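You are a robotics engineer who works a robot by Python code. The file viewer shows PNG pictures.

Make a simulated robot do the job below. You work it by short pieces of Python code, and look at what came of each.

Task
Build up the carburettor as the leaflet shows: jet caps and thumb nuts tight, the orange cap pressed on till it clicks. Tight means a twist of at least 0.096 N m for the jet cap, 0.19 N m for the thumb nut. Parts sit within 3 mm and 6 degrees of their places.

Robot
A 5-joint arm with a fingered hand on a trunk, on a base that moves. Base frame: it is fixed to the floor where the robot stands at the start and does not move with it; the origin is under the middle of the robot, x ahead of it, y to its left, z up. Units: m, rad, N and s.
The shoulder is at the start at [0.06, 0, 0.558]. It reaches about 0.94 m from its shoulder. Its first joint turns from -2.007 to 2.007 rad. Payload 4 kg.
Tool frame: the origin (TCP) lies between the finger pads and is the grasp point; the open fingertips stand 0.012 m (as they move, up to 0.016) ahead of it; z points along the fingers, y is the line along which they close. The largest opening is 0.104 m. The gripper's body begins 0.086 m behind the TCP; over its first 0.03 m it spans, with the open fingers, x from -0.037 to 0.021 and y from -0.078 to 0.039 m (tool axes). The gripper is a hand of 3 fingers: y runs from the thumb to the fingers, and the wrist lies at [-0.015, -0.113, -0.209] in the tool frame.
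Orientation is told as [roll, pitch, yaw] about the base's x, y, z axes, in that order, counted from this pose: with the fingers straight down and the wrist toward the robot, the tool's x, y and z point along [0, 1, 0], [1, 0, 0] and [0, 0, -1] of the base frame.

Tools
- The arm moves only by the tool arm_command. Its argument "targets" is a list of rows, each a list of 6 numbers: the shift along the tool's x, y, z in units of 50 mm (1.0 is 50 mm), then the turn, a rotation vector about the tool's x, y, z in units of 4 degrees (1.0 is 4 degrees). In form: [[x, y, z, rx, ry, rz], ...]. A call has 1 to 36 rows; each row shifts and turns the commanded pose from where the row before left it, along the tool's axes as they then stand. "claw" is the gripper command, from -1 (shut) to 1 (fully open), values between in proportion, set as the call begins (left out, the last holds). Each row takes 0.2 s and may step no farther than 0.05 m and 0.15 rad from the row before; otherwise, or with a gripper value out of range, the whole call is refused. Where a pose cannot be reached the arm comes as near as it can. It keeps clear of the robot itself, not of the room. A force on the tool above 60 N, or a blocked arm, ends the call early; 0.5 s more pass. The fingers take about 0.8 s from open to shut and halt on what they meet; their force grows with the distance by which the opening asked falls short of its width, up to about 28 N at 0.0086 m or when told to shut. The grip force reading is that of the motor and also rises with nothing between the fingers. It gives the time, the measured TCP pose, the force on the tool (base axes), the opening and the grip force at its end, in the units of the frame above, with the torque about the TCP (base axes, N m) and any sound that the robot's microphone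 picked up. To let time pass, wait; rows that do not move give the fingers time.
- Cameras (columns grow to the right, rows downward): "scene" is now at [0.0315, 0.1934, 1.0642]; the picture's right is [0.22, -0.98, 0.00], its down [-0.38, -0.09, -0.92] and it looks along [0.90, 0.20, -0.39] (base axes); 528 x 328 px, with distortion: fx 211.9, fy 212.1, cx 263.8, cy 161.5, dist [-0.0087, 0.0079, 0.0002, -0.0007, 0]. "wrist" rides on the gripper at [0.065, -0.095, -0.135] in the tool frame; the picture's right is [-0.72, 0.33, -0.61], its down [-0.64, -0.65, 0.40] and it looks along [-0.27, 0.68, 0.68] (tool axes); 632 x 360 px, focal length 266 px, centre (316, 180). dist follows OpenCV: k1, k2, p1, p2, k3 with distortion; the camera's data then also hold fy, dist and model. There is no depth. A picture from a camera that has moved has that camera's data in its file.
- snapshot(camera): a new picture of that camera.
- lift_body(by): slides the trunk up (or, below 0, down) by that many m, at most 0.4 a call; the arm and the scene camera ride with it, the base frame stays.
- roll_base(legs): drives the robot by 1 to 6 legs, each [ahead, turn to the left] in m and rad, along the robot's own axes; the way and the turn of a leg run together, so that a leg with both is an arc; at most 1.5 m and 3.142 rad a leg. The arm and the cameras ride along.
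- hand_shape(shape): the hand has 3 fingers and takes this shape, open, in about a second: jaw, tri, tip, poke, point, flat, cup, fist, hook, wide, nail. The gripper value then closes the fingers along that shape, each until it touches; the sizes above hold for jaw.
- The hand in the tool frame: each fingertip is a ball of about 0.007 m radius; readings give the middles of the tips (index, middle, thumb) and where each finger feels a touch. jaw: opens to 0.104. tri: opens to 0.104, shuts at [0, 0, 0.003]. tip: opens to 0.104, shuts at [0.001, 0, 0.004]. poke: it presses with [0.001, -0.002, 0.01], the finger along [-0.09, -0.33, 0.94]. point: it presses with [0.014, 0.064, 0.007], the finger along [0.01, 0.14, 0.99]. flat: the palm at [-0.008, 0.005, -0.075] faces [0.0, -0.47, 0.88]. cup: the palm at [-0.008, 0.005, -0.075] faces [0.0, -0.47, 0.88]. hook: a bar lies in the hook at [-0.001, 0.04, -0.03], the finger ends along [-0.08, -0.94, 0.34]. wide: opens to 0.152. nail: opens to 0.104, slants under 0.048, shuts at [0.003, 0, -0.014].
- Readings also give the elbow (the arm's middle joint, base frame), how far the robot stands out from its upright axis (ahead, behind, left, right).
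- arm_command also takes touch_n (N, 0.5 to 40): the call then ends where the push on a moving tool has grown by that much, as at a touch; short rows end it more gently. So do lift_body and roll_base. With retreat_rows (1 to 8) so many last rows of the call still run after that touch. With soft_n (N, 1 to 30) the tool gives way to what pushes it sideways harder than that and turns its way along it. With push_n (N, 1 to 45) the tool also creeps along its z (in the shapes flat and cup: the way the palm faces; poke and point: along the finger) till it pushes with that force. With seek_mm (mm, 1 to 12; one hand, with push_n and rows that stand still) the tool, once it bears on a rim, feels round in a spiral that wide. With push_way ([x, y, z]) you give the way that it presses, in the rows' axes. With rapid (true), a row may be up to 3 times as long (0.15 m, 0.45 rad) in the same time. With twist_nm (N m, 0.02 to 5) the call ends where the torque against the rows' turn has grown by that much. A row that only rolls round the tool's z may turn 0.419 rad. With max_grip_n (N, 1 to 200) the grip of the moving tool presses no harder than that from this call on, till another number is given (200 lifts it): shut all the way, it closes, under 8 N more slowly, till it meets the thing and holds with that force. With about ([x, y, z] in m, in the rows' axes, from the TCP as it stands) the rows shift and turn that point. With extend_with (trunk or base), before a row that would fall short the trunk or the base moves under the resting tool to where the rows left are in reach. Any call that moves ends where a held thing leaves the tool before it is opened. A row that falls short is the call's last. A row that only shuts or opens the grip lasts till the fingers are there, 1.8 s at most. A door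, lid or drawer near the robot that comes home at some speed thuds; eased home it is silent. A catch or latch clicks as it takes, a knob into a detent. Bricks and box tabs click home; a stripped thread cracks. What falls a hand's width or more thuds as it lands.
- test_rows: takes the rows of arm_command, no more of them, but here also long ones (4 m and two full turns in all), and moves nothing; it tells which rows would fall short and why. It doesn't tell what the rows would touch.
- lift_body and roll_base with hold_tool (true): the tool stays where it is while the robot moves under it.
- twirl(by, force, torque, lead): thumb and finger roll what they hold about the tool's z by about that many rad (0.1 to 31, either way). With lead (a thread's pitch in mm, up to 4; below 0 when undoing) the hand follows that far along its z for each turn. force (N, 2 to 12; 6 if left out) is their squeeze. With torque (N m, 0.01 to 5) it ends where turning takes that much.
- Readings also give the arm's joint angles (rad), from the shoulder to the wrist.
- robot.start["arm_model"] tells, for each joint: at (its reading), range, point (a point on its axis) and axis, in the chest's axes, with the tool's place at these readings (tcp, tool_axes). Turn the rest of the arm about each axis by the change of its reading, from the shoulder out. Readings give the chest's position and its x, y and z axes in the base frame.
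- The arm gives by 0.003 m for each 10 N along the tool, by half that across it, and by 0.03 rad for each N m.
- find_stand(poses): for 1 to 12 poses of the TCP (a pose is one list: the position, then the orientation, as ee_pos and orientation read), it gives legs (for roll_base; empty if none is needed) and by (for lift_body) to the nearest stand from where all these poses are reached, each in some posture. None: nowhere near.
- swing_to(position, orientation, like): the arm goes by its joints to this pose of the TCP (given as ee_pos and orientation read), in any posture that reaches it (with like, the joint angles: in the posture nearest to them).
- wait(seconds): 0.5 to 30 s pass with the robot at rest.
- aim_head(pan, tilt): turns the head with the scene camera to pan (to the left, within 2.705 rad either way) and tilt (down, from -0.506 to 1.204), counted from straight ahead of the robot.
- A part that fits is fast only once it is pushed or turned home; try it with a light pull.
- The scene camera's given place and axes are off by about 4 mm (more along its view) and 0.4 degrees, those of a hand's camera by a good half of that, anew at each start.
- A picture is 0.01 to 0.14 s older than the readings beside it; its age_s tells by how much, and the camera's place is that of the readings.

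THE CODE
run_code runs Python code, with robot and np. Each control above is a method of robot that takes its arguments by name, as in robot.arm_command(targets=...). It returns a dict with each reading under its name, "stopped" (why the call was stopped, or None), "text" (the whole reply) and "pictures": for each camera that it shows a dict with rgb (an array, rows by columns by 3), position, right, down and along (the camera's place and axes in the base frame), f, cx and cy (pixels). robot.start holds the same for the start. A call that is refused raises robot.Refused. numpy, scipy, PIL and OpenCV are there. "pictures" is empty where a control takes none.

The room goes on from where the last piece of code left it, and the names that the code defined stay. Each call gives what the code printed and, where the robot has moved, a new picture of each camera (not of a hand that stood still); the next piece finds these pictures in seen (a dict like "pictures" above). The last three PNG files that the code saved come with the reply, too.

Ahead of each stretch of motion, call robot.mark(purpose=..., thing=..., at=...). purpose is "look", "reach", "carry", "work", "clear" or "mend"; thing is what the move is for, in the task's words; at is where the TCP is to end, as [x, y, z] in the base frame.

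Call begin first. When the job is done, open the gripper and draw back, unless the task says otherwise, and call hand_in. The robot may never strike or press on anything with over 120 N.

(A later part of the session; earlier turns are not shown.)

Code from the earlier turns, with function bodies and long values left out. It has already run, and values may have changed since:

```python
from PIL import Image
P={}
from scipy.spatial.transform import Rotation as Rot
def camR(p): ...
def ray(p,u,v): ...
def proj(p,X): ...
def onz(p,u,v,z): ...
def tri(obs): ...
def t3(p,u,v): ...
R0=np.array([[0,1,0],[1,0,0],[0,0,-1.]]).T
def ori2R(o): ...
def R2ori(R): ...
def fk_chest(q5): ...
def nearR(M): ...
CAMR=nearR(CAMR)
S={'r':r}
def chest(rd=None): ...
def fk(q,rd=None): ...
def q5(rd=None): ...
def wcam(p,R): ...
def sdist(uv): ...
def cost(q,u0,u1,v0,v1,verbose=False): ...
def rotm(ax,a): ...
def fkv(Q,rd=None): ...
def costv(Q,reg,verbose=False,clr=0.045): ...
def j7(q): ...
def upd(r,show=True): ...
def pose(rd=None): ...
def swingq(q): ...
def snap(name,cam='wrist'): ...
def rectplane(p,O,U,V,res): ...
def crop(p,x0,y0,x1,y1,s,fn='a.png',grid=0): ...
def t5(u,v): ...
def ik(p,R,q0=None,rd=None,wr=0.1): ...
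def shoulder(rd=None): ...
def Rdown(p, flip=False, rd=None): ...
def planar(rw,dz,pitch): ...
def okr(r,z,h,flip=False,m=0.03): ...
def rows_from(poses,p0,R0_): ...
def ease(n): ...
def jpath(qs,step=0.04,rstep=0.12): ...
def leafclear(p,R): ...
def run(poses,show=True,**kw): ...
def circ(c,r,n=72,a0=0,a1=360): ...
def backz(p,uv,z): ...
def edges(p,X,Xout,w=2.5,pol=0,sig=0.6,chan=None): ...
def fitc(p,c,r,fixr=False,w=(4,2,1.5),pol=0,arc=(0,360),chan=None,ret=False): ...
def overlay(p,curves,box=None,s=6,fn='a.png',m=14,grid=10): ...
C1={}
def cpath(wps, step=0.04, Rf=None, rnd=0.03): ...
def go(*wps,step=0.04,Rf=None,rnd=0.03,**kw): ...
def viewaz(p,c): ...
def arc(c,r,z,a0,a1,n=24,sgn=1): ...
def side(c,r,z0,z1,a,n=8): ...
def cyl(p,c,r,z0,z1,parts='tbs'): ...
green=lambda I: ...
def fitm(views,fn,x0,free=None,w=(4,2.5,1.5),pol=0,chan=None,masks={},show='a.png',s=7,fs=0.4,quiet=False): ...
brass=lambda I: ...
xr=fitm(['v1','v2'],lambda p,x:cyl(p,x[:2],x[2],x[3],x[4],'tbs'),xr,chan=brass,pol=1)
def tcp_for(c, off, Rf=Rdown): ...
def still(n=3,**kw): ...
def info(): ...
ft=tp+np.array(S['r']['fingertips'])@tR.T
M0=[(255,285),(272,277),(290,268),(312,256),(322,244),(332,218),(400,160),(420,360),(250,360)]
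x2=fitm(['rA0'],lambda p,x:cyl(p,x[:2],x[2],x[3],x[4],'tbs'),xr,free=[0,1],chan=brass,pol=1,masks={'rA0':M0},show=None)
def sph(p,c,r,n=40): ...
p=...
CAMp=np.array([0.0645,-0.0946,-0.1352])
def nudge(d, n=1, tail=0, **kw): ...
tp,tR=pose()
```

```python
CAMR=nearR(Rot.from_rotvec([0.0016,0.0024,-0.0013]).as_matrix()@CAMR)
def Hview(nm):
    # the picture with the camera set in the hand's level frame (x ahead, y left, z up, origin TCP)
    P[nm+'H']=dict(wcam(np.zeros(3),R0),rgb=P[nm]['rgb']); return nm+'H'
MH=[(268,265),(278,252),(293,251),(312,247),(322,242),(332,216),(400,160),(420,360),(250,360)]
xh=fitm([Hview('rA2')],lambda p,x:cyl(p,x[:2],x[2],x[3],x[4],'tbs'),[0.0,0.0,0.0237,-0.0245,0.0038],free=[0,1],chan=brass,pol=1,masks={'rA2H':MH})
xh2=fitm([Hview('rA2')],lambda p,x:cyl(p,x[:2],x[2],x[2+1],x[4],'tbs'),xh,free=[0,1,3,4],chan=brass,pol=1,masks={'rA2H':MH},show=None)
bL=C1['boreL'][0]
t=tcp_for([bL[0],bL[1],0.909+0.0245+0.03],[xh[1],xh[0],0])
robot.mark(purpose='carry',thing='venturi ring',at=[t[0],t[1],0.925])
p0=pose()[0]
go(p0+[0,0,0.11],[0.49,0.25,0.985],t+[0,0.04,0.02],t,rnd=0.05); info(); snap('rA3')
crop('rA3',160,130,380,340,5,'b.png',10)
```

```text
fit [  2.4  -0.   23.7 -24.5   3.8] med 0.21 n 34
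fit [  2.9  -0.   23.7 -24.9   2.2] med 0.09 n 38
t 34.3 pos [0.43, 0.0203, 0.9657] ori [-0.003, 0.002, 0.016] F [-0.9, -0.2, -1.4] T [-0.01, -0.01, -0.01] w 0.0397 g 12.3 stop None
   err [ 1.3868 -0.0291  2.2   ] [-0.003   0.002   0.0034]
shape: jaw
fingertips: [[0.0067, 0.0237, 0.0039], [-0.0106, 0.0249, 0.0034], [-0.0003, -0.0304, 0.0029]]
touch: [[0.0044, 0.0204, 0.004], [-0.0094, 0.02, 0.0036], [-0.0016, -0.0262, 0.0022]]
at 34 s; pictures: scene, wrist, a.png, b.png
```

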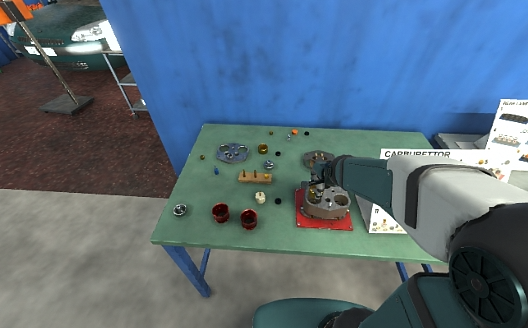

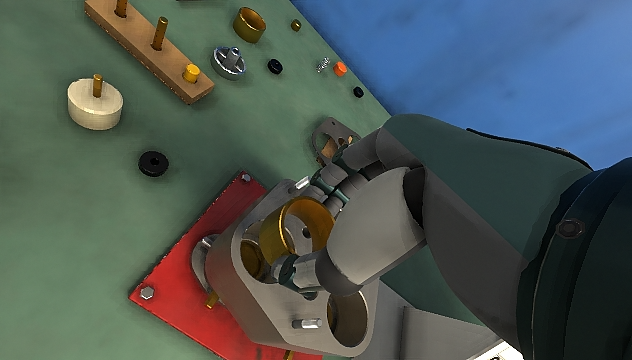

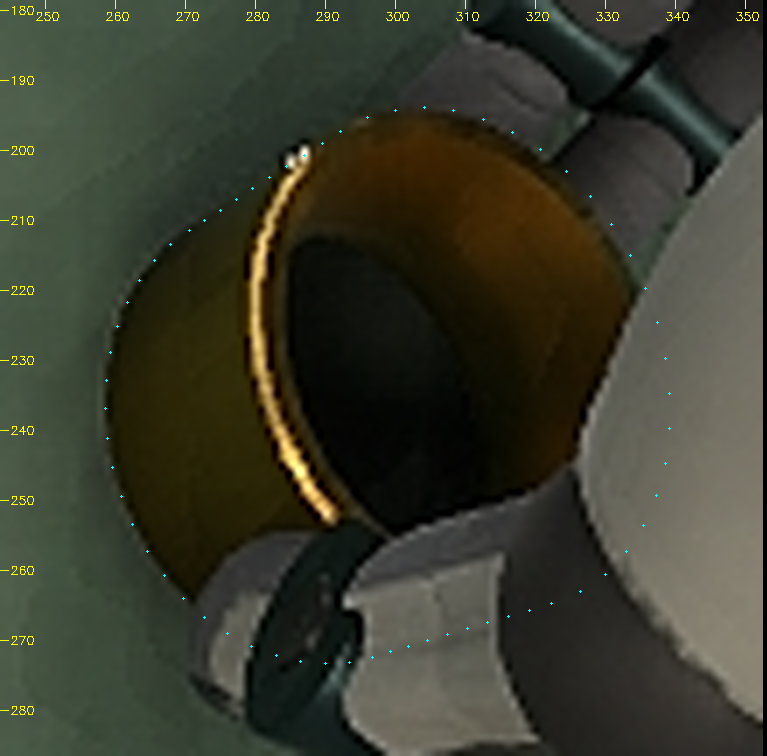

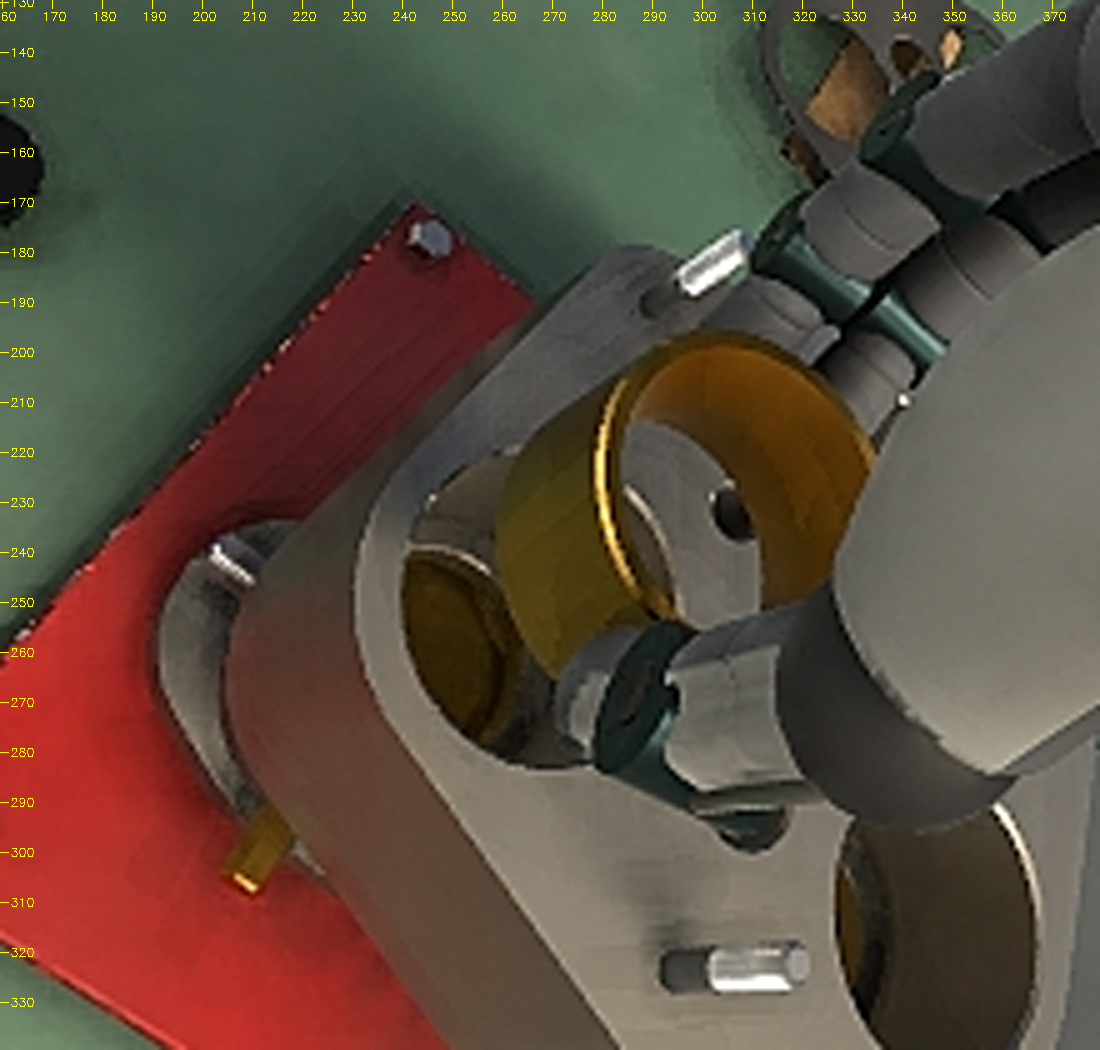

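```python
def avgcam(nm,dp=np.zeros(3)):
    # average the three readings of the camera's pose
    p=P[nm]; rd=p['rd']; tp,tR=pose(rd)
    if 'pos0' not in p: p['pos0']=p['position'].copy(); p['R0']=camR(p).copy()
    C=nearR(tR@CAMR+p['R0']); p['position']=(p['pos0']+tp+tR@CAMp)/2+tR@dp
    p['right'],p['down'],p['along']=C[:,0],C[:,1],C[:,2]
for k in ('c1','v1','v2','rA0','rA1','rA2','rA3'): avgcam(k)
Image.fromarray(np.hstack([crop('c1',150,120,300,290,5,None,10),crop('rA3',230,170,380,340,5,None,10)])).save('b.png')
for z in (0.906,0.909,0.912,0.915):
    a=fitc('c1',[0.431,0.0203,z],0.025); b=fitc('rA3',backz(P['rA3'],(267,251),z)[0],a[1],fixr=True,arc=(60,185))
    c=fitc('c1',[0.4296,-0.073,z],0.025); d=fitc('rA3',backz(P['rA3'],(347,320),z)[0],c[1],fixr=True,arc=(110,330))
    print(z,a,b,c,d,sep='\n   ')
overlay('rA3',[circ(b[0],b[1]),circ(d[0],d[1])])
```

```text
0.906
   (array([0.4316, 0.02  , 0.906 ]), np.float64(0.02518), 0.15, 72)
   (array([0.4342, 0.0178, 0.906 ]), np.float64(0.02518), 0.12, 71)
   (array([ 0.4302, -0.0743,  0.906 ]), np.float64(0.02525), 0.15, 72)
   (array([ 0.4317, -0.0787,  0.906 ]), np.float64(0.02525), 0.28, 72)
0.909
   (array([0.4305, 0.0199, 0.909 ]), np.float64(0.02486), 0.15, 72)
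   (array([0.4327, 0.0187, 0.909 ]), np.float64(0.02486), 0.11, 71)
   (array([ 0.4292, -0.0733,  0.909 ]), np.float64(0.02493), 0.15, 72)
   (array([ 0.4303, -0.0761,  0.909 ]), np.float64(0.02493), 0.28, 72)
0.912
   (array([0.4295, 0.0198, 0.912 ]), np.float64(0.02455), 0.15, 72)
   (array([0.4313, 0.0197, 0.912 ]), np.float64(0.02455), 0.1, 70)
   (array([ 0.4281, -0.0723,  0.912 ]), np.float64(0.02462), 0.15, 72)
   (array([ 0.4288, -0.0736,  0.912 ]), np.float64(0.02462), 0.29, 72)
0.915
   (array([0.4284, 0.0196, 0.915 ]), np.float64(0.02424), 0.14, 72)
   (array([0.4298, 0.0207, 0.915 ]), np.float64(0.02424), 0.1, 70)
   (array([ 0.4271, -0.0713,  0.915 ]), np.float64(0.02431), 0.14, 72)
   (array([ 0.421 , -0.0738,  0.915 ]), np.float64(0.02431), 0.62, 39)
at 34 s; pictures: b.png, a.png
```

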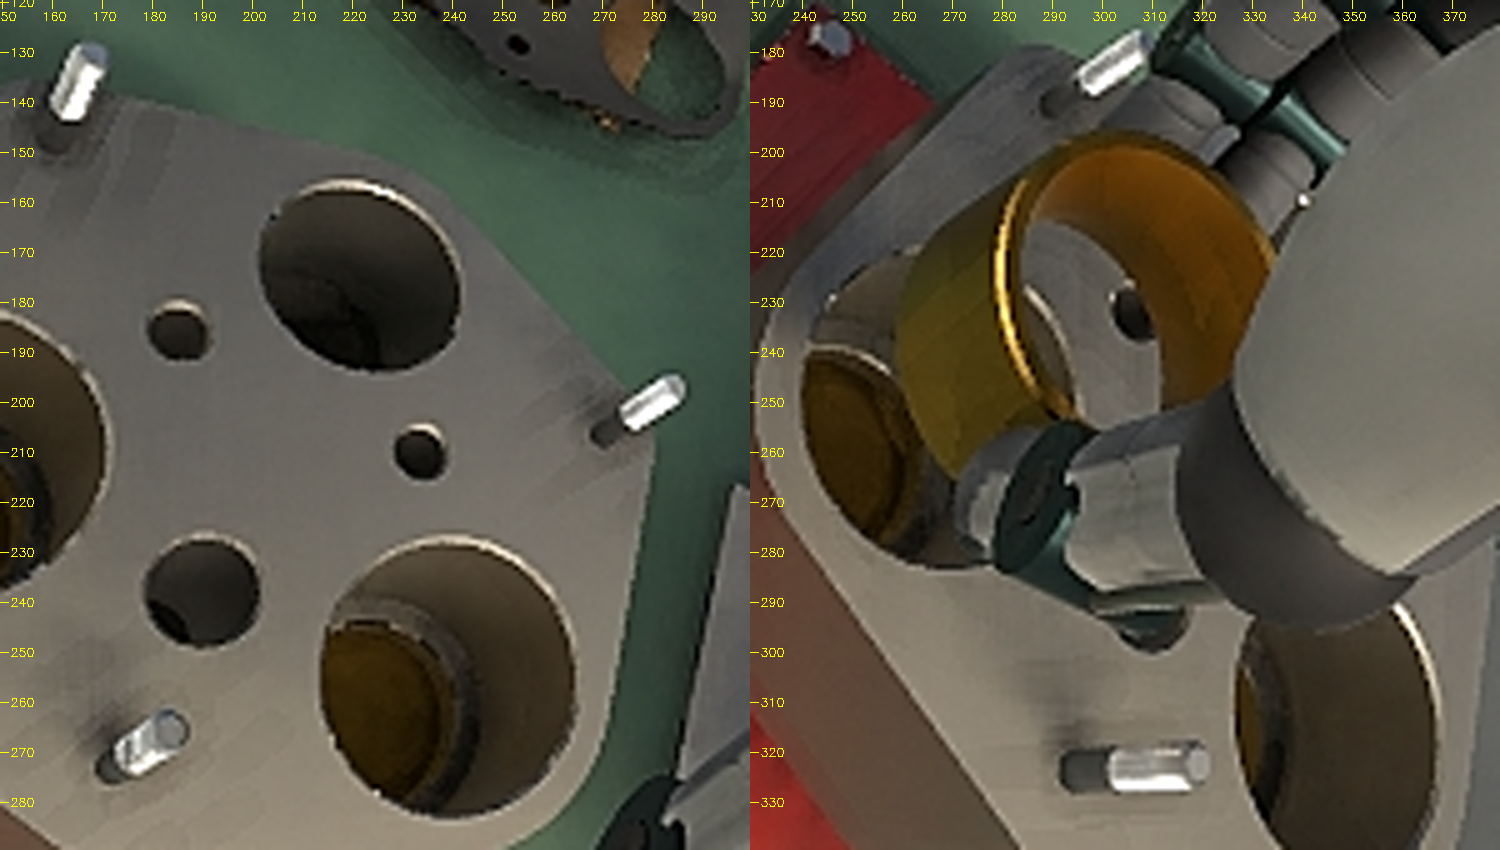

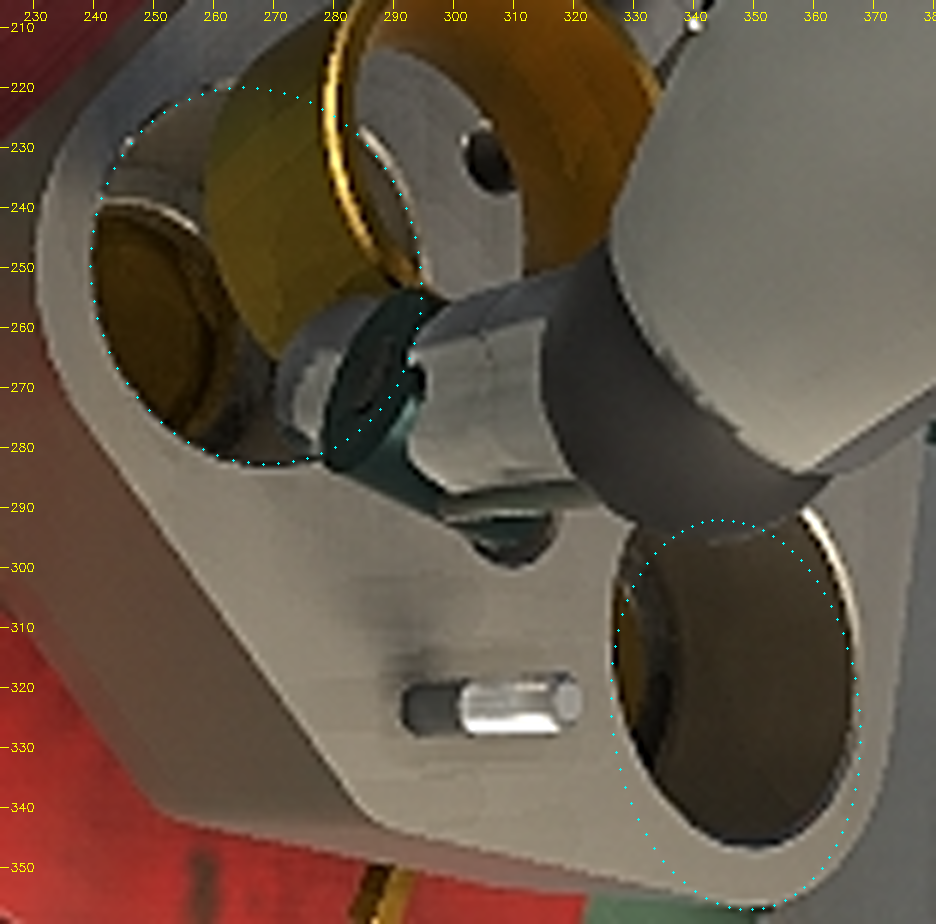

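```python
def hole(p,c,rin,z,ch=0.001):
    az,d=viewaz(p,c); return [arc(c,rin+ch,z,az-70,az+70,16),arc(c,rin,z-ch,az+110,az+250,16)]
def loc(x,a,b): 
    cs,sn=np.cos(x[3]*10),np.sin(x[3]*10); return np.array([x[0]+a*cs-b*sn,x[1]+a*sn+b*cs])
def carbfull(p,x):
    o=[]
    for s in (1,-1):
        o+=hole(p,loc(x,0,s*x[4]),x[5],x[2]); o+=hole(p,loc(x,x[6],s*x[7]),x[8],x[2])
    o+=hole(p,loc(x,x[9],0),x[10],x[2]); o+=hole(p,loc(x,x[11],0),x[12],x[2])
    return o
xc=fitm(['c1'],carbfull,[0.4293,-0.0263,0.912,-0.0015,0.046,0.0243,0.0365,0.024,0.0047,-0.004,0.0088,0.0655,0.0197],free=[0,1,3,4,5,6,7,8,9,10,11,12],w=(2,1.5,1.2),show=None)
print('yaw',xc[3]*10)
def stud(p,c,r,z0,z1): return cyl(p,c,r,z0,z1,'ts')
def studs(p,y):
    return stud(p,loc(xc,y[0],0),y[3],xc[2],y[4])+stud(p,loc(xc,y[1],y[2]),y[3],xc[2],y[4])+stud(p,loc(xc,y[1],-y[2]),y[3],xc[2],y[4])
for k,uv,uv2 in (('F',(183.5,265.5),(319,322.3)),('L',(167.3,130),(307.5,178))):
    print(k,tri([(P['c1'],*uv),(P['rA3'],*uv2)]))
ys=fitm(['c1'],studs,[-0.034,0.06,0.058,0.003,0.94],w=(3,2,1.2),show=None)
overlay('c1',[X for X,_ in carbfull(P['c1'],xc)+studs(P['c1'],ys)],fn='b.png')
```

```text
fit [429.6 -26.5 912.   -1.5  46.2  24.3  36.2  24.1   4.7  -3.9   8.7  65.3  19.8] med 0.09 n 202
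yaw -0.015277596306273794
F (array([ 0.3956, -0.0255,  0.9434]), [[0.1, -0.6], [-0.1, 0.6]])
L (array([0.4877, 0.0316, 0.9436]), [[0.0, -0.8], [-0.2, 0.8]])
fit [-33.7  59.1  58.5   2.9 939.2] med 0.2 n 118
at 34 s; pictures: b.png
```

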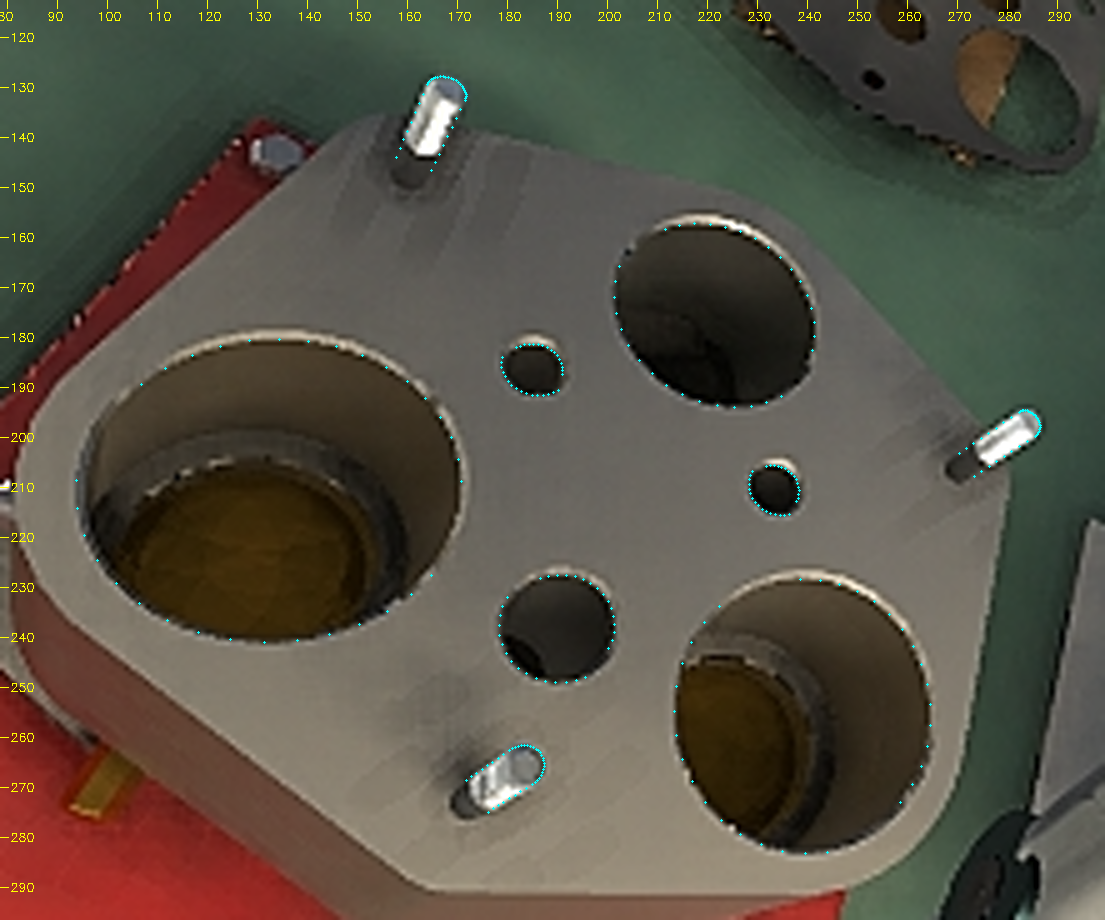

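```python
CY=-0.0153
CL={'boreL':(0,.046,.0242),'boreR':(0,-.046,.0242),'jetL':(.036,.024,.0047),'jetR':(.036,-.024,.0047),'pump':(-.004,0,.0087),'float':(.065,0,.0197),'sF':(-.0337,0,.0029),'sL':(.059,.058,.0029),'sR':(.059,-.058,.0029)}
def cpos(x,k): return loc([x[0],x[1],0,CY/10],*CL[k][:2])
def carbm(keys,zs=0.027):
    def f(p,x):
        o=[]
        for k in keys:
            o+= stud(p,cpos(x,k),CL[k][2],x[2],x[2]+zs) if k[0]=='s' else hole(p,cpos(x,k),CL[k][2],x[2])
        return o
    return f
XC=np.array([0.4293,-0.0265,0.9128])
def wsnap(nm): snap(nm); avgcam(nm); return nm
MR=[(257,240),(263,215),(290,195),(312,175),(400,110),(632,160),(632,360),(440,360),(430,255),(360,290),(345,298),(322,292),(318,303),(300,298),(275,285),(262,268)]
xa=fitm(['rA3'],carbm(['boreL','boreR','sF','sL']),XC+[.001,0,0],masks={'rA3':MR},w=(3,2,1.2),show='b.png')
def ringfit(nm,x0,free=[0,1,3,4]):
    p=P[nm]; return fitm([nm],lambda p,x:cyl(p,x[:2],x[2],x[3],x[4],'tbs'),x0,free=free,chan=brass,pol=1,masks={nm:MH},w=(3,2,1.5))
tp,tR=pose(); c=tp+tR@[0,0.0028,0]
xg=fitm(['rA3'],lambda p,x:cyl(p,x[:2],.0237,x[2],x[2]+.0272,'tbs'),[c[0],c[1],tp[2]-0.025],chan=brass,pol=1,masks={'rA3':MH},w=(3,2,1.5))
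print(xg-tp, cpos(xa,'boreL'), cpos(xa,'boreL')-xg[:2], xg[2]-xa[2])
```

```text
fit [430.  -26.3 914.1] med 0.3 n 87
fit [434.1  19.7 938.5] med 0.19 n 37
[ 0.0041 -0.0006 -0.0272] [0.4307 0.0197] [-0.0034  0.    ] 0.024366309598799707
at 34 s; pictures: b.png, a.png
```

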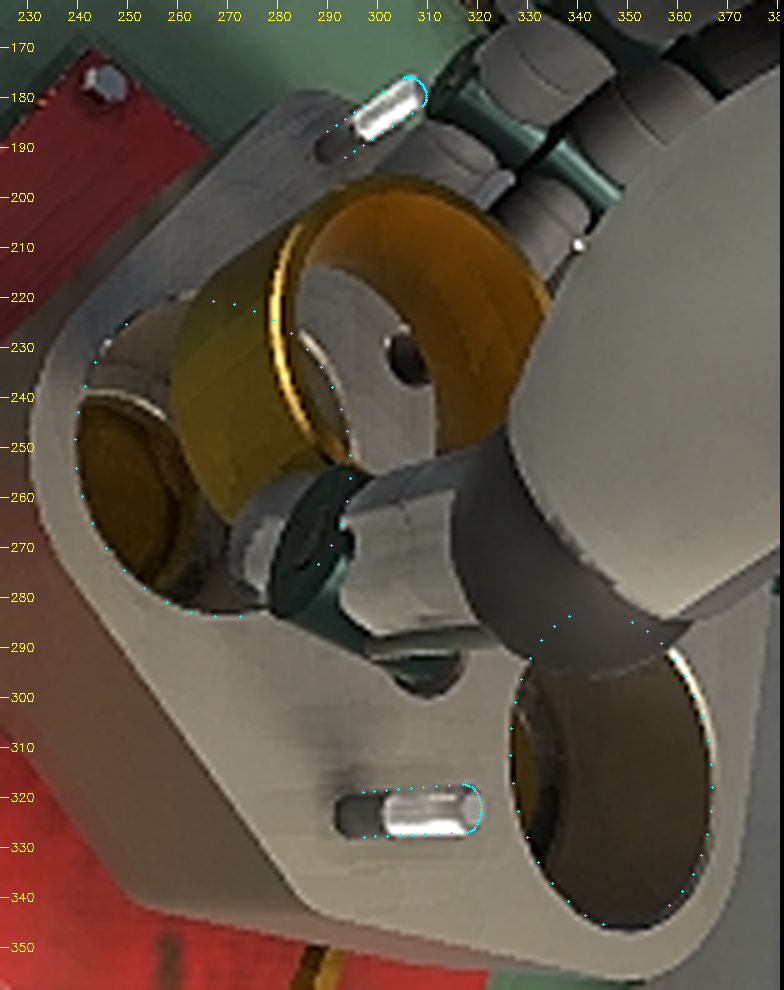

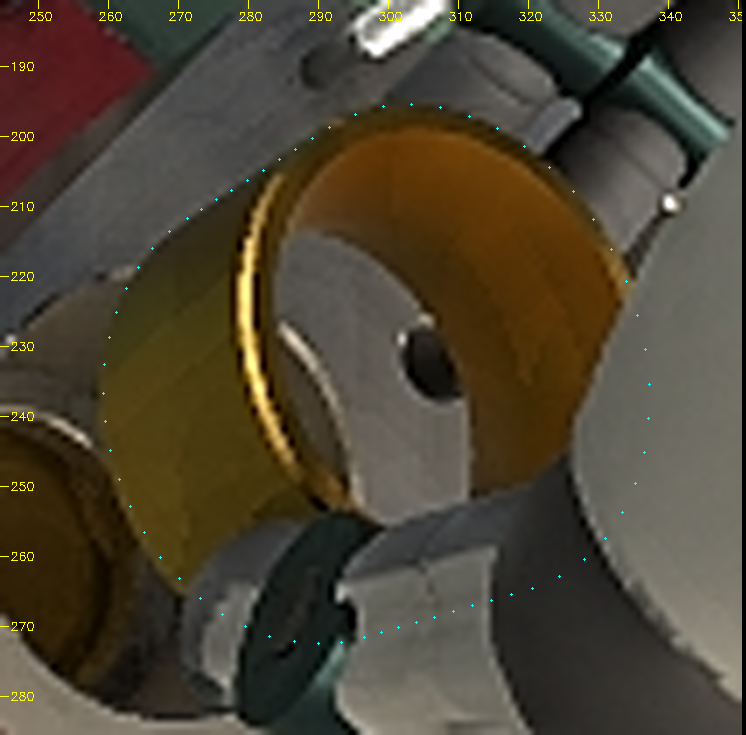

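```python
nudge([-0.0025,-0.0005,-0.022],n=3); wsnap('rA4')
xa=fitm(['rA4'],carbm(['boreL','boreR','sF','sL']),XC+[.001,0,0],masks={'rA4':MR},w=(3,2,1.2),show='b.png')
tp,tR=pose(); c=tp+tR@[0,0.0028,0]
xg=fitm(['rA4'],lambda p,x:cyl(p,x[:2],.0235,x[2],x[2]+.0272,'tbs'),[c[0],c[1],tp[2]-0.0255],free=[0,1],chan=brass,pol=1,masks={'rA4':MH},w=(3,2,1.5))
print(xg-tp, cpos(xa,'boreL'), cpos(xa,'boreL')-xg[:2], xg[2]-xa[2])
```

```text
t 35.4 pos [0.4275, 0.0181, 0.9439] ori [-0.002, 0.002, 0.013] F [0.1, -0.6, 0.1] T [-0.01, 0.0, -0.04] w 0.0397 g 11.9 stop None
fit [429.1 -25.2 914.4] med 0.23 n 86
fit [430.2  17.6 918.4] med 0.14 n 19
[ 0.0027 -0.0005 -0.0255] [0.4298 0.0207] [-0.0004  0.0031] 0.00402732415593543
at 35 s; pictures: scene, wrist, b.png, a.png
```

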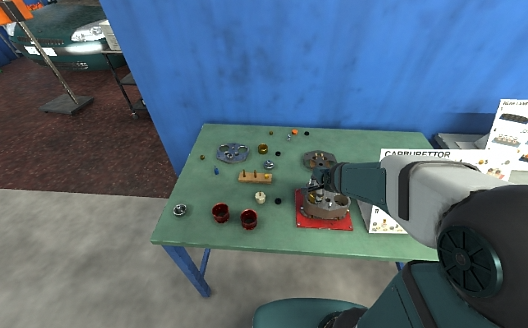

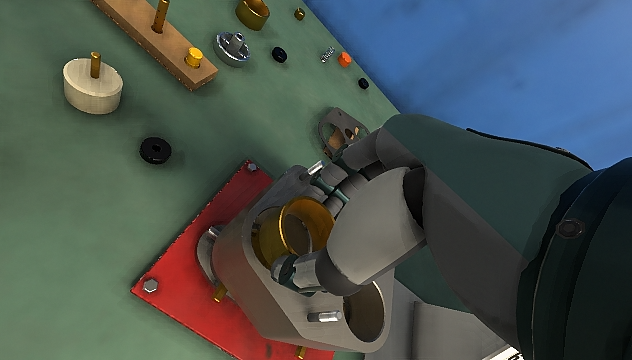

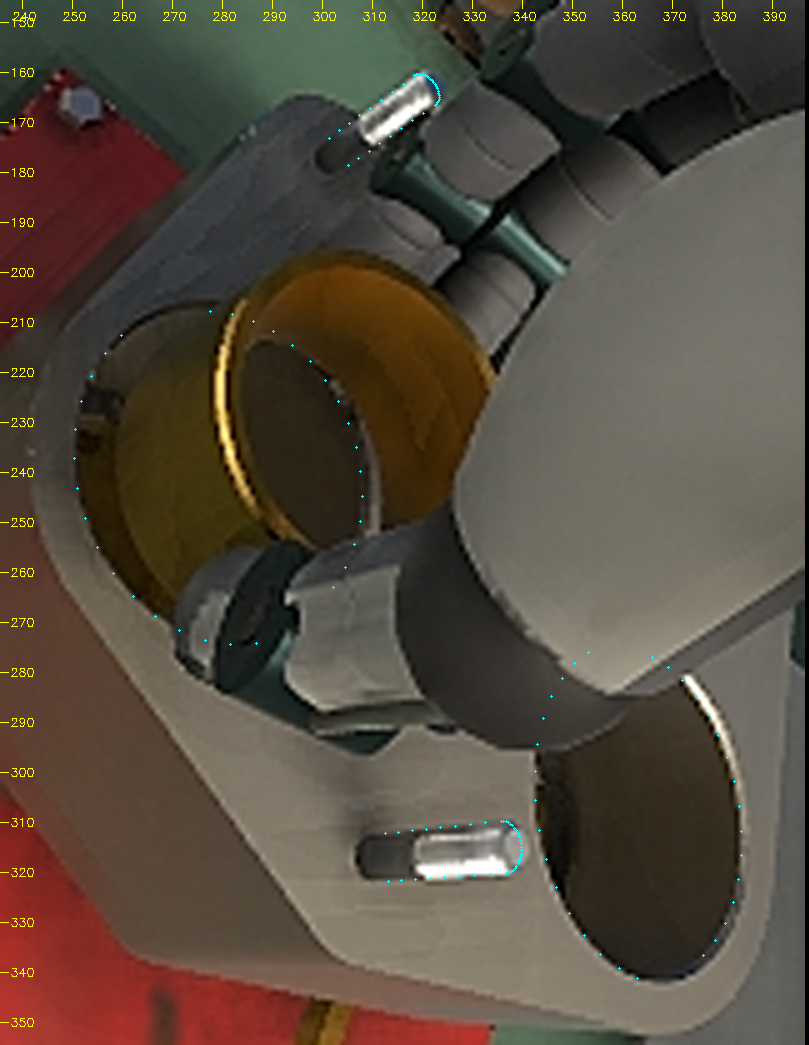

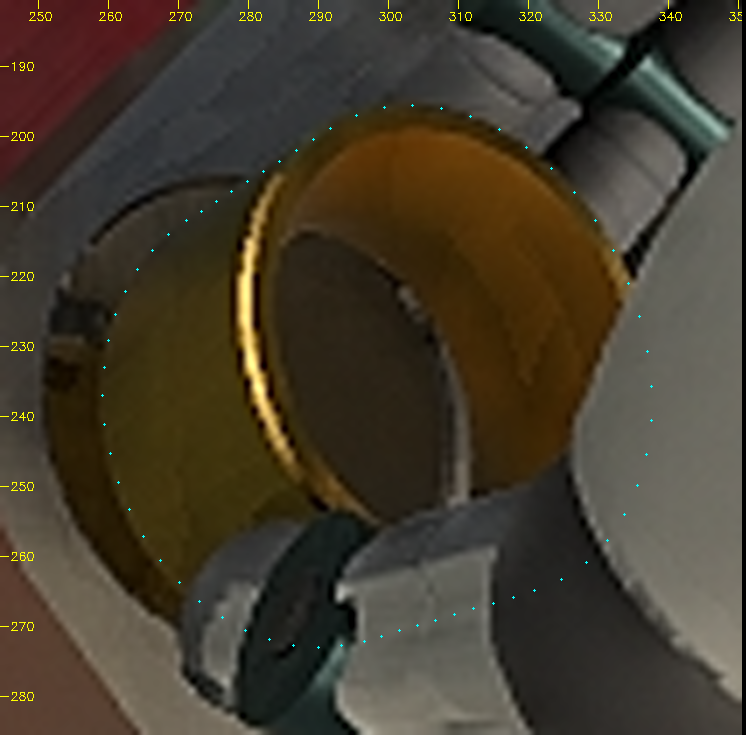

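```python
def moves(ds,**kw):
    # small base-frame steps, one row each
    p=pose()[0]; rows=[]
    for d in ds:
        d=np.array(d,float); A=Rdown(p); B=Rdown(p+d)
        rows.append(np.r_[A.T@d/0.05,Rot.from_matrix(A.T@B).as_rotvec()/np.radians(4)].tolist()); p=p+d
    return upd(robot.arm_command(targets=rows,**kw))
robot.mark(purpose='carry',thing='venturi ring',at=[0.4273,0.021,0.929])
moves([[-0.0003,0.003,-0.001]]+[[0,0,-0.002]]*7,touch_n=4); info(); wsnap('rA5')
xa=fitm(['rA5'],carbm(['boreL','boreR','sF','sL']),XC+[.001,0,0],masks={'rA5':MR},w=(3,2,1.2),show='b.png')
tp,tR=pose(); print(cpos(xa,'boreL')-tp[:2],xa[2]-tp[2])
```

```text
t 37.1 pos [0.4281, 0.0229, 0.936] ori [-0.001, 0.002, 0.02] F [0.6, 0.3, -1.2] T [-0.01, 0.02, 0.0] w 0.0397 g 11.9 stop stopped in row 6: the force on the tool changed by as much as was asked; the commanded pose now lies on the row's line, as far along as the tool got
shape: jaw
fingertips: [[0.0059, 0.0249, 0.004], [-0.0106, 0.0249, 0.0034], [0.001, -0.031, 0.0035]]
touch: [[0.0046, 0.0199, 0.0035], [-0.0101, 0.0194, 0.0041], [0.0001, -0.0258, 0.0033]]
stopped in row 6: the force on the tool changed by as much as was asked; the commanded pose now lies on the row's line, as far along as the tool got
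fit [430.5 -25.5 911. ] med 0.2 n 56
[ 0.0031 -0.0024] -0.024981316210462068
at 37 s; pictures: scene, wrist, b.png
```

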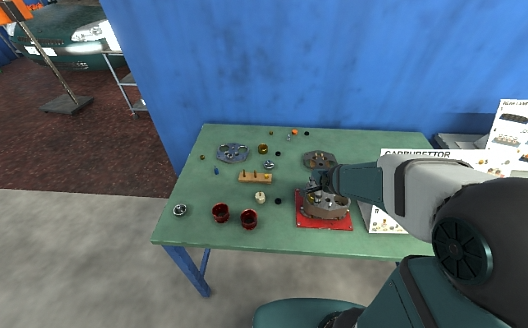

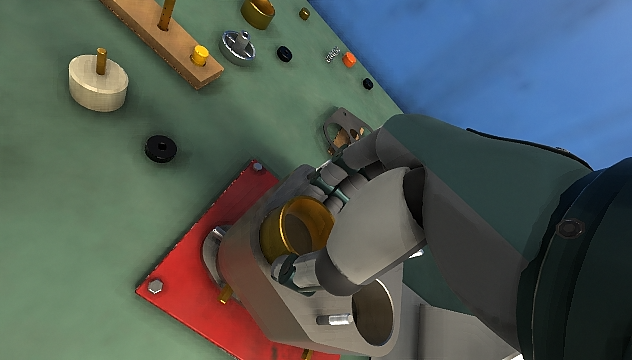

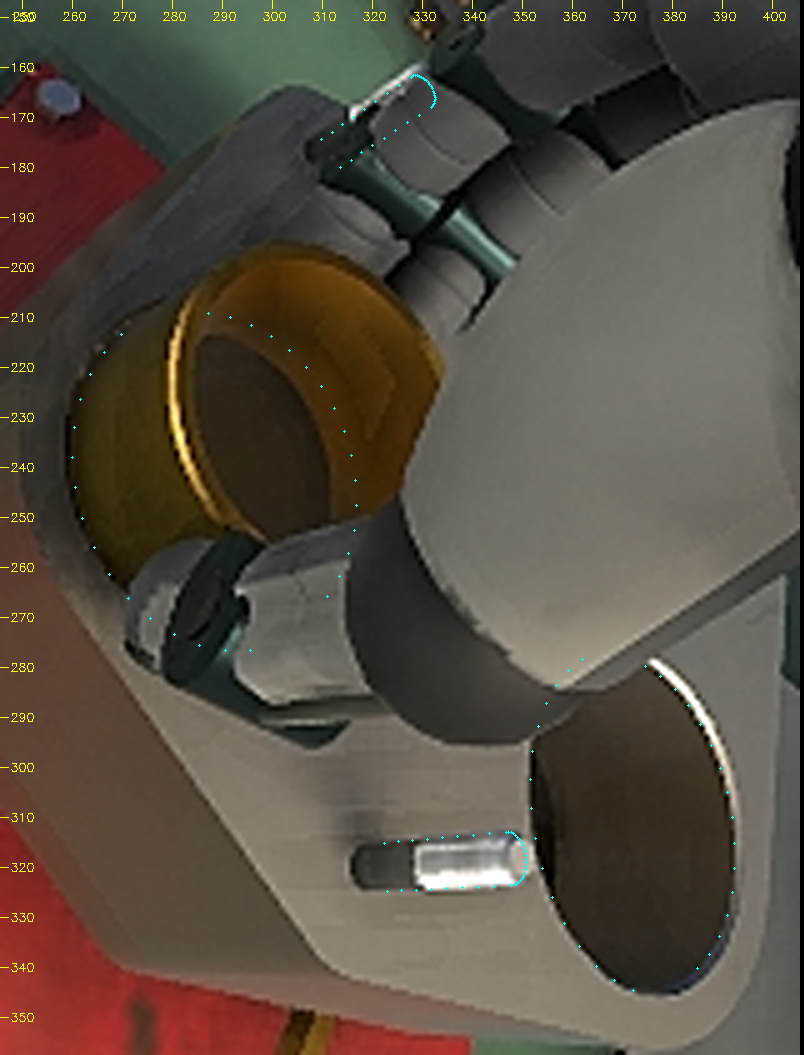

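```python
print([P[k]['rd']['joint angles'] for k in('rA3','rA4','rA5')])
moves([[0.0001,-0.0005,0]]*3+[[0,0,0]]*5,push_n=3); info(); wsnap('rA6')
xa=fitm(['rA6'],carbm(['boreR','sF']),XC+[.001,0,0],masks={'rA6':MR},w=(3,2,1.2),show=None)
tp,tR=pose(); print(cpos(xa,'boreL')-tp[:2],xa[2]-tp[2],S['r']['joint angles'])
overlay('rA6',[X for X,_ in carbm(['boreL','boreR','sF','sL'])(P['rA6'],xa)])
```

```text
[[-0.014, -0.094, 0.0, 2.409, 0.0, 0.183, -0.002], [-0.01, -0.052, 0.0, 2.442, 0.0, 0.108, -0.003], [-0.017, -0.031, 0.0, 2.447, 0.0, 0.084, -0.003]]
t 38.9 pos [0.4281, 0.0224, 0.9357] ori [-0.005, 0.002, 0.019] F [2.5, 2.6, 2.3] T [-0.04, 0.03, 0.01] w 0.0394 g 12.0 stop None
mean force: [2.78, 1.01, 2.13]
shape: jaw
fingertips: [[0.0048, 0.0248, 0.0039], [-0.0106, 0.0249, 0.0034], [0.001, -0.031, 0.0035]]
touch: [[0.0041, 0.021, 0.0044], [-0.0098, 0.0207, 0.0038], [0.0001, -0.0259, 0.0028]]
fit [433.  -30.6 907.7] med 0.27 n 48
[ 0.0056 -0.007 ] -0.027955972409730467 [-0.016, -0.031, 0.0, 2.45, 0.0, 0.079, -0.005]
at 39 s; pictures: scene, wrist, a.png
```

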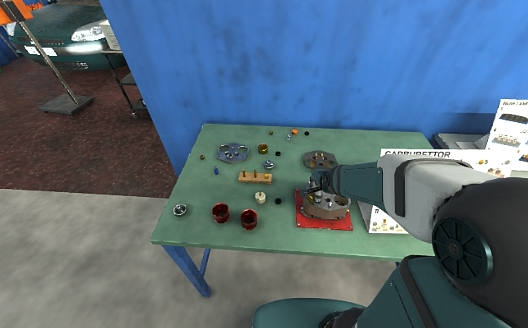

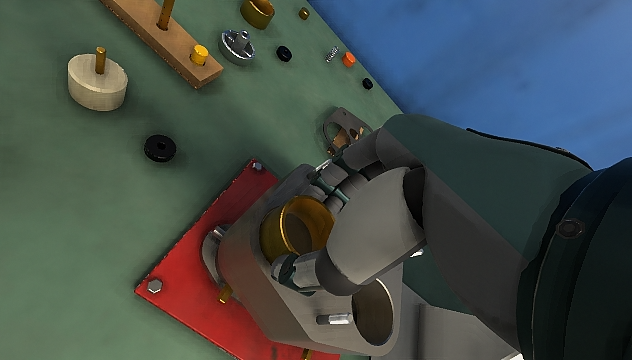

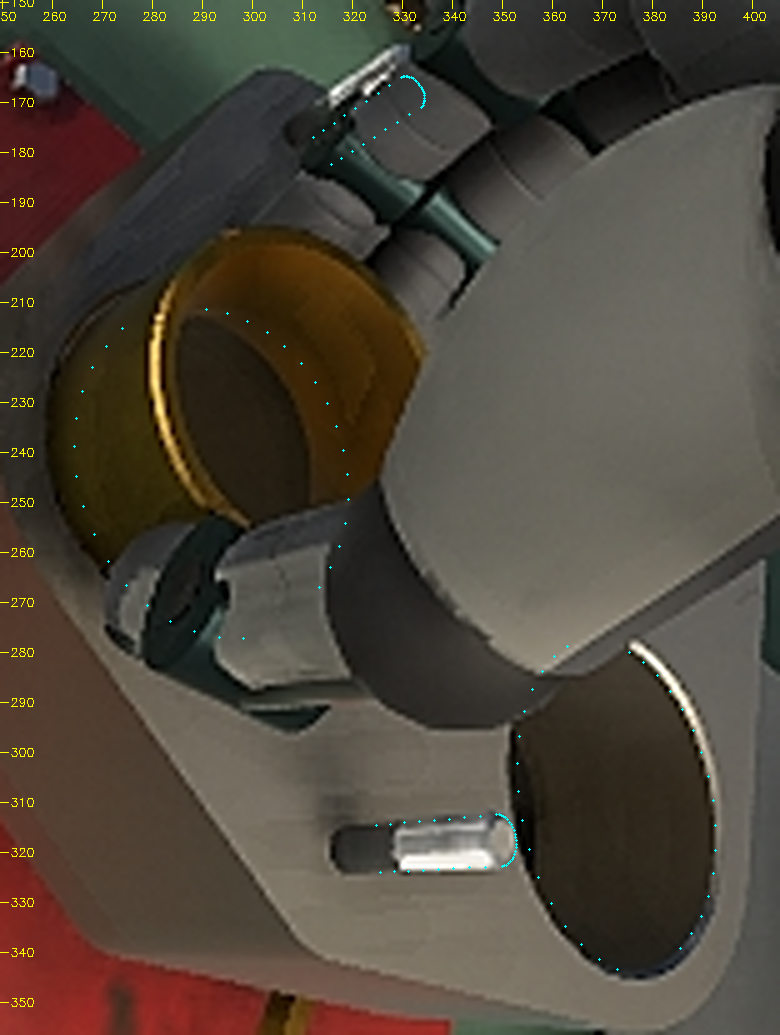

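```python
def hullpts(circs,n_arc=7,n_seg=9):
    # circs: (a,b,r) counter-clockwise; gives lists of local points and normals
    m=len(circs); ang=[]
    for i in range(m):
        a,b=np.array(circs[i]),np.array(circs[(i+1)%m]); d=b[:2]-a[:2]; L=np.linalg.norm(d)
        ang.append(np.arctan2(d[1],d[0])-np.arccos((a[2]-b[2])/L))
    out=[]
    for i in range(m):
        a,b=np.array(circs[i]),np.array(circs[(i+1)%m]); t0=ang[i-1]; t1=t0+(ang[i]-t0)%(2*np.pi)
        if a[2]>0.02:
            t=np.linspace(t0,t1,n_arc+2)[1:-1]; nn=np.c_[np.cos(t),np.sin(t)]; out.append((a[:2]+a[2]*nn,nn))
        nn=np.array([np.cos(ang[i]),np.sin(ang[i])]); s=np.linspace(0.06,0.94,n_seg)[:,None]
        out.append(((a[:2]+a[2]*nn)*(1-s)+(b[:2]+b[2]*nn)*s,np.tile(nn,(n_seg,1))))
    return out
def hullm(x,yaw,rad,z=None):
    Rb,Rf,Rs,Rl=rad; cs,sn=np.cos(yaw),np.sin(yaw); M=np.array([[cs,-sn],[sn,cs]]); z=x[2] if z is None else z
    circs=[(-.0337,0,Rf),(0,-.046,Rb),(.059,-.058,Rs),(.065,0,Rl),(.059,.058,Rs),(0,.046,Rb)]
    return [(np.c_[a@M.T+x[:2],np.full(len(a),z)],np.c_[(a+.001*n)@M.T+x[:2],np.full(len(a),z)]) for a,n in hullpts(circs)]
x1=fitm(['c1'],carbm(list(CL)),XC,w=(2,1.2),show=None)
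rad=fitm(['c1'],lambda p,y:hullm(x1,CY,y),[0.031,0.009,0.009,0.027],w=(4,2,1.2),s=6)
```

```text
fit [429.2 -26.4 913.1] med 0.13 n 291
fit [31.8 13.3 12.6 27.7] med 0.08 n 76
at 39 s; pictures: a.png
```

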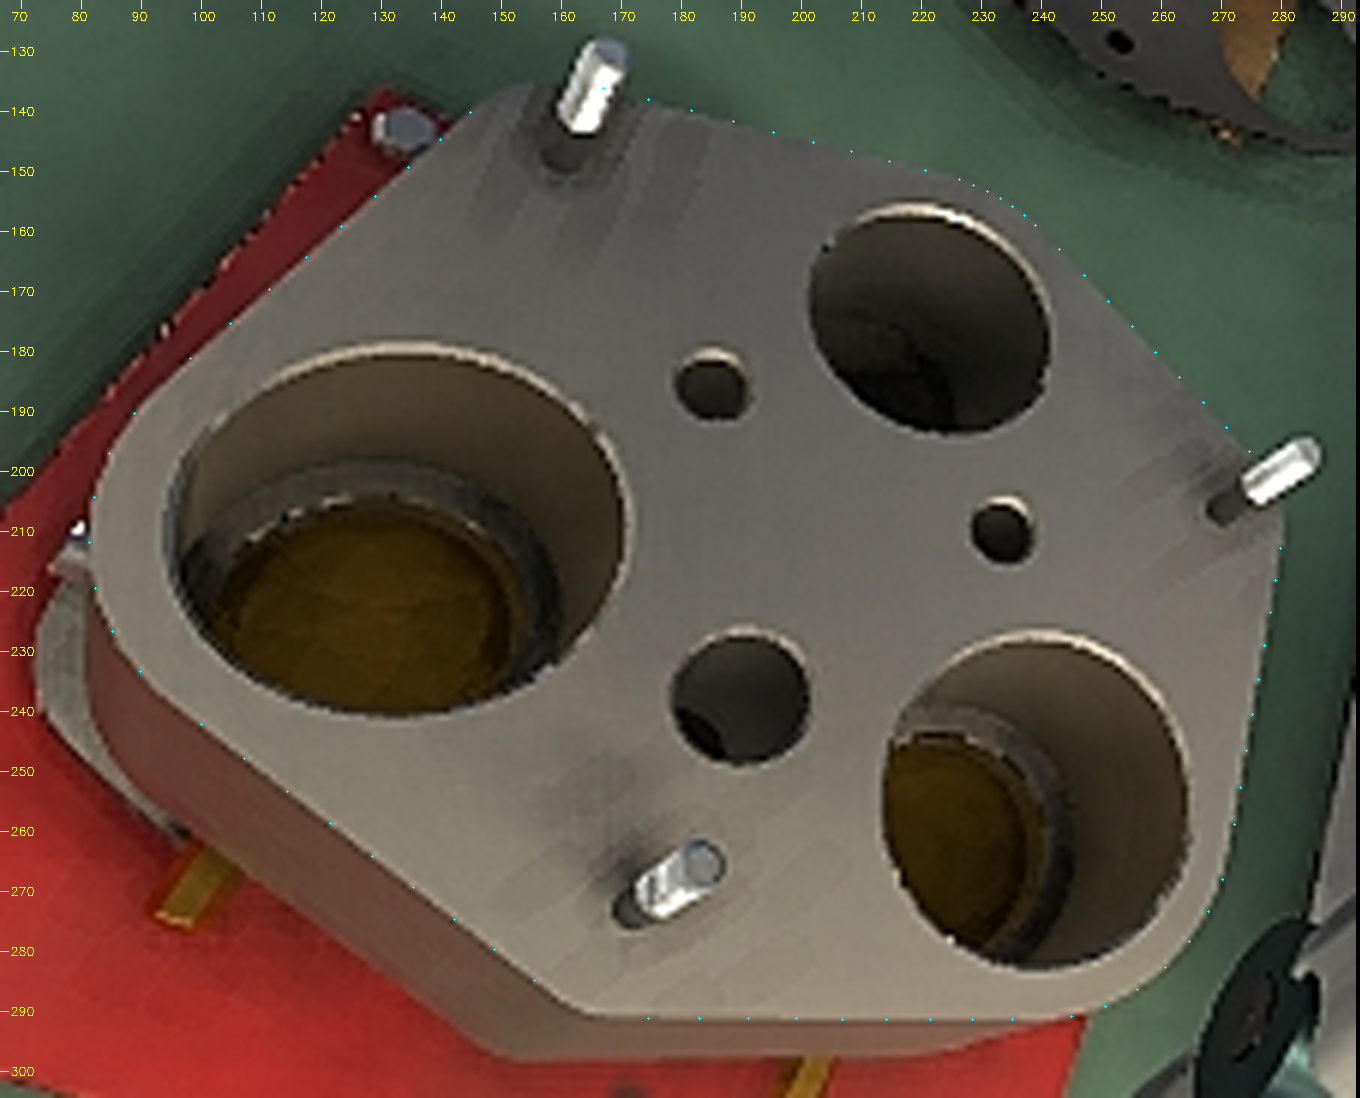

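```python
RAD=rad
def carbh(keys): 
    f=carbm(keys); return lambda p,x: f(p,x)+hullm(x,CY,RAD)
for k in('rA3','rA4','rA5','rA6'):
    xa=fitm([k],carbh(['boreR','sF']+(['boreL','sL'] if k<'rA5' else [])),XC,masks={k:MR},w=(3,2,1.2),show='a.png' if k=='rA6' else None)
    cp=P[k]['position']; tp,tR=pose(P[k]['rd']); tpc=cp-tR@CAMp
    print(k,'bore rel TCP',(np.r_[cpos(xa,'boreL'),xa[2]]-tpc)*1000,'true TCP',(tpc-xa+XC)*1000,'read',tp*1000)
xg=fitm(['rA6'],lambda p,x:cyl(p,x[:2],.0235,x[2],x[2]+.0272,'tbs'),[tpc[0]+.002,tpc[1],xa[2]],free=[0,1],chan=brass,pol=1,masks={'rA6':MH},w=(3,2,1.5),show='b.png')
print(cpos(xa,'boreL')-xg[:2])
```

```text
fit [429.8 -25.9 914.6] med 0.26 n 140
rA3 bore rel TCP [  0.5873  -1.0013 -51.7116] true TCP [429.4165  20.4959 964.5116] read [430.   20.3 965.7]
fit [429.1 -25.1 914.4] med 0.2 n 130
rA4 bore rel TCP [  2.8122   2.3641 -30.1048] true TCP [427.1916  17.1306 942.9048] read [427.5  18.1 943.9]
fit [429.6 -23.7 912.9] med 0.14 n 88
rA5 bore rel TCP [  2.3572  -0.8883 -23.2173] true TCP [427.6466  20.3829 936.0173] read [428.1  22.9 936. ]
fit [429.4 -23.9 913.5] med 0.15 n 90
rA6 bore rel TCP [  2.3772  -0.1832 -22.6003] true TCP [427.6266  19.6779 935.4003] read [428.1  22.4 935.7]
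fit [428.4  22.8 913.5] med 0.23 n 27
[ 0.0017 -0.0007]
at 39 s; pictures: a.png, b.png
```

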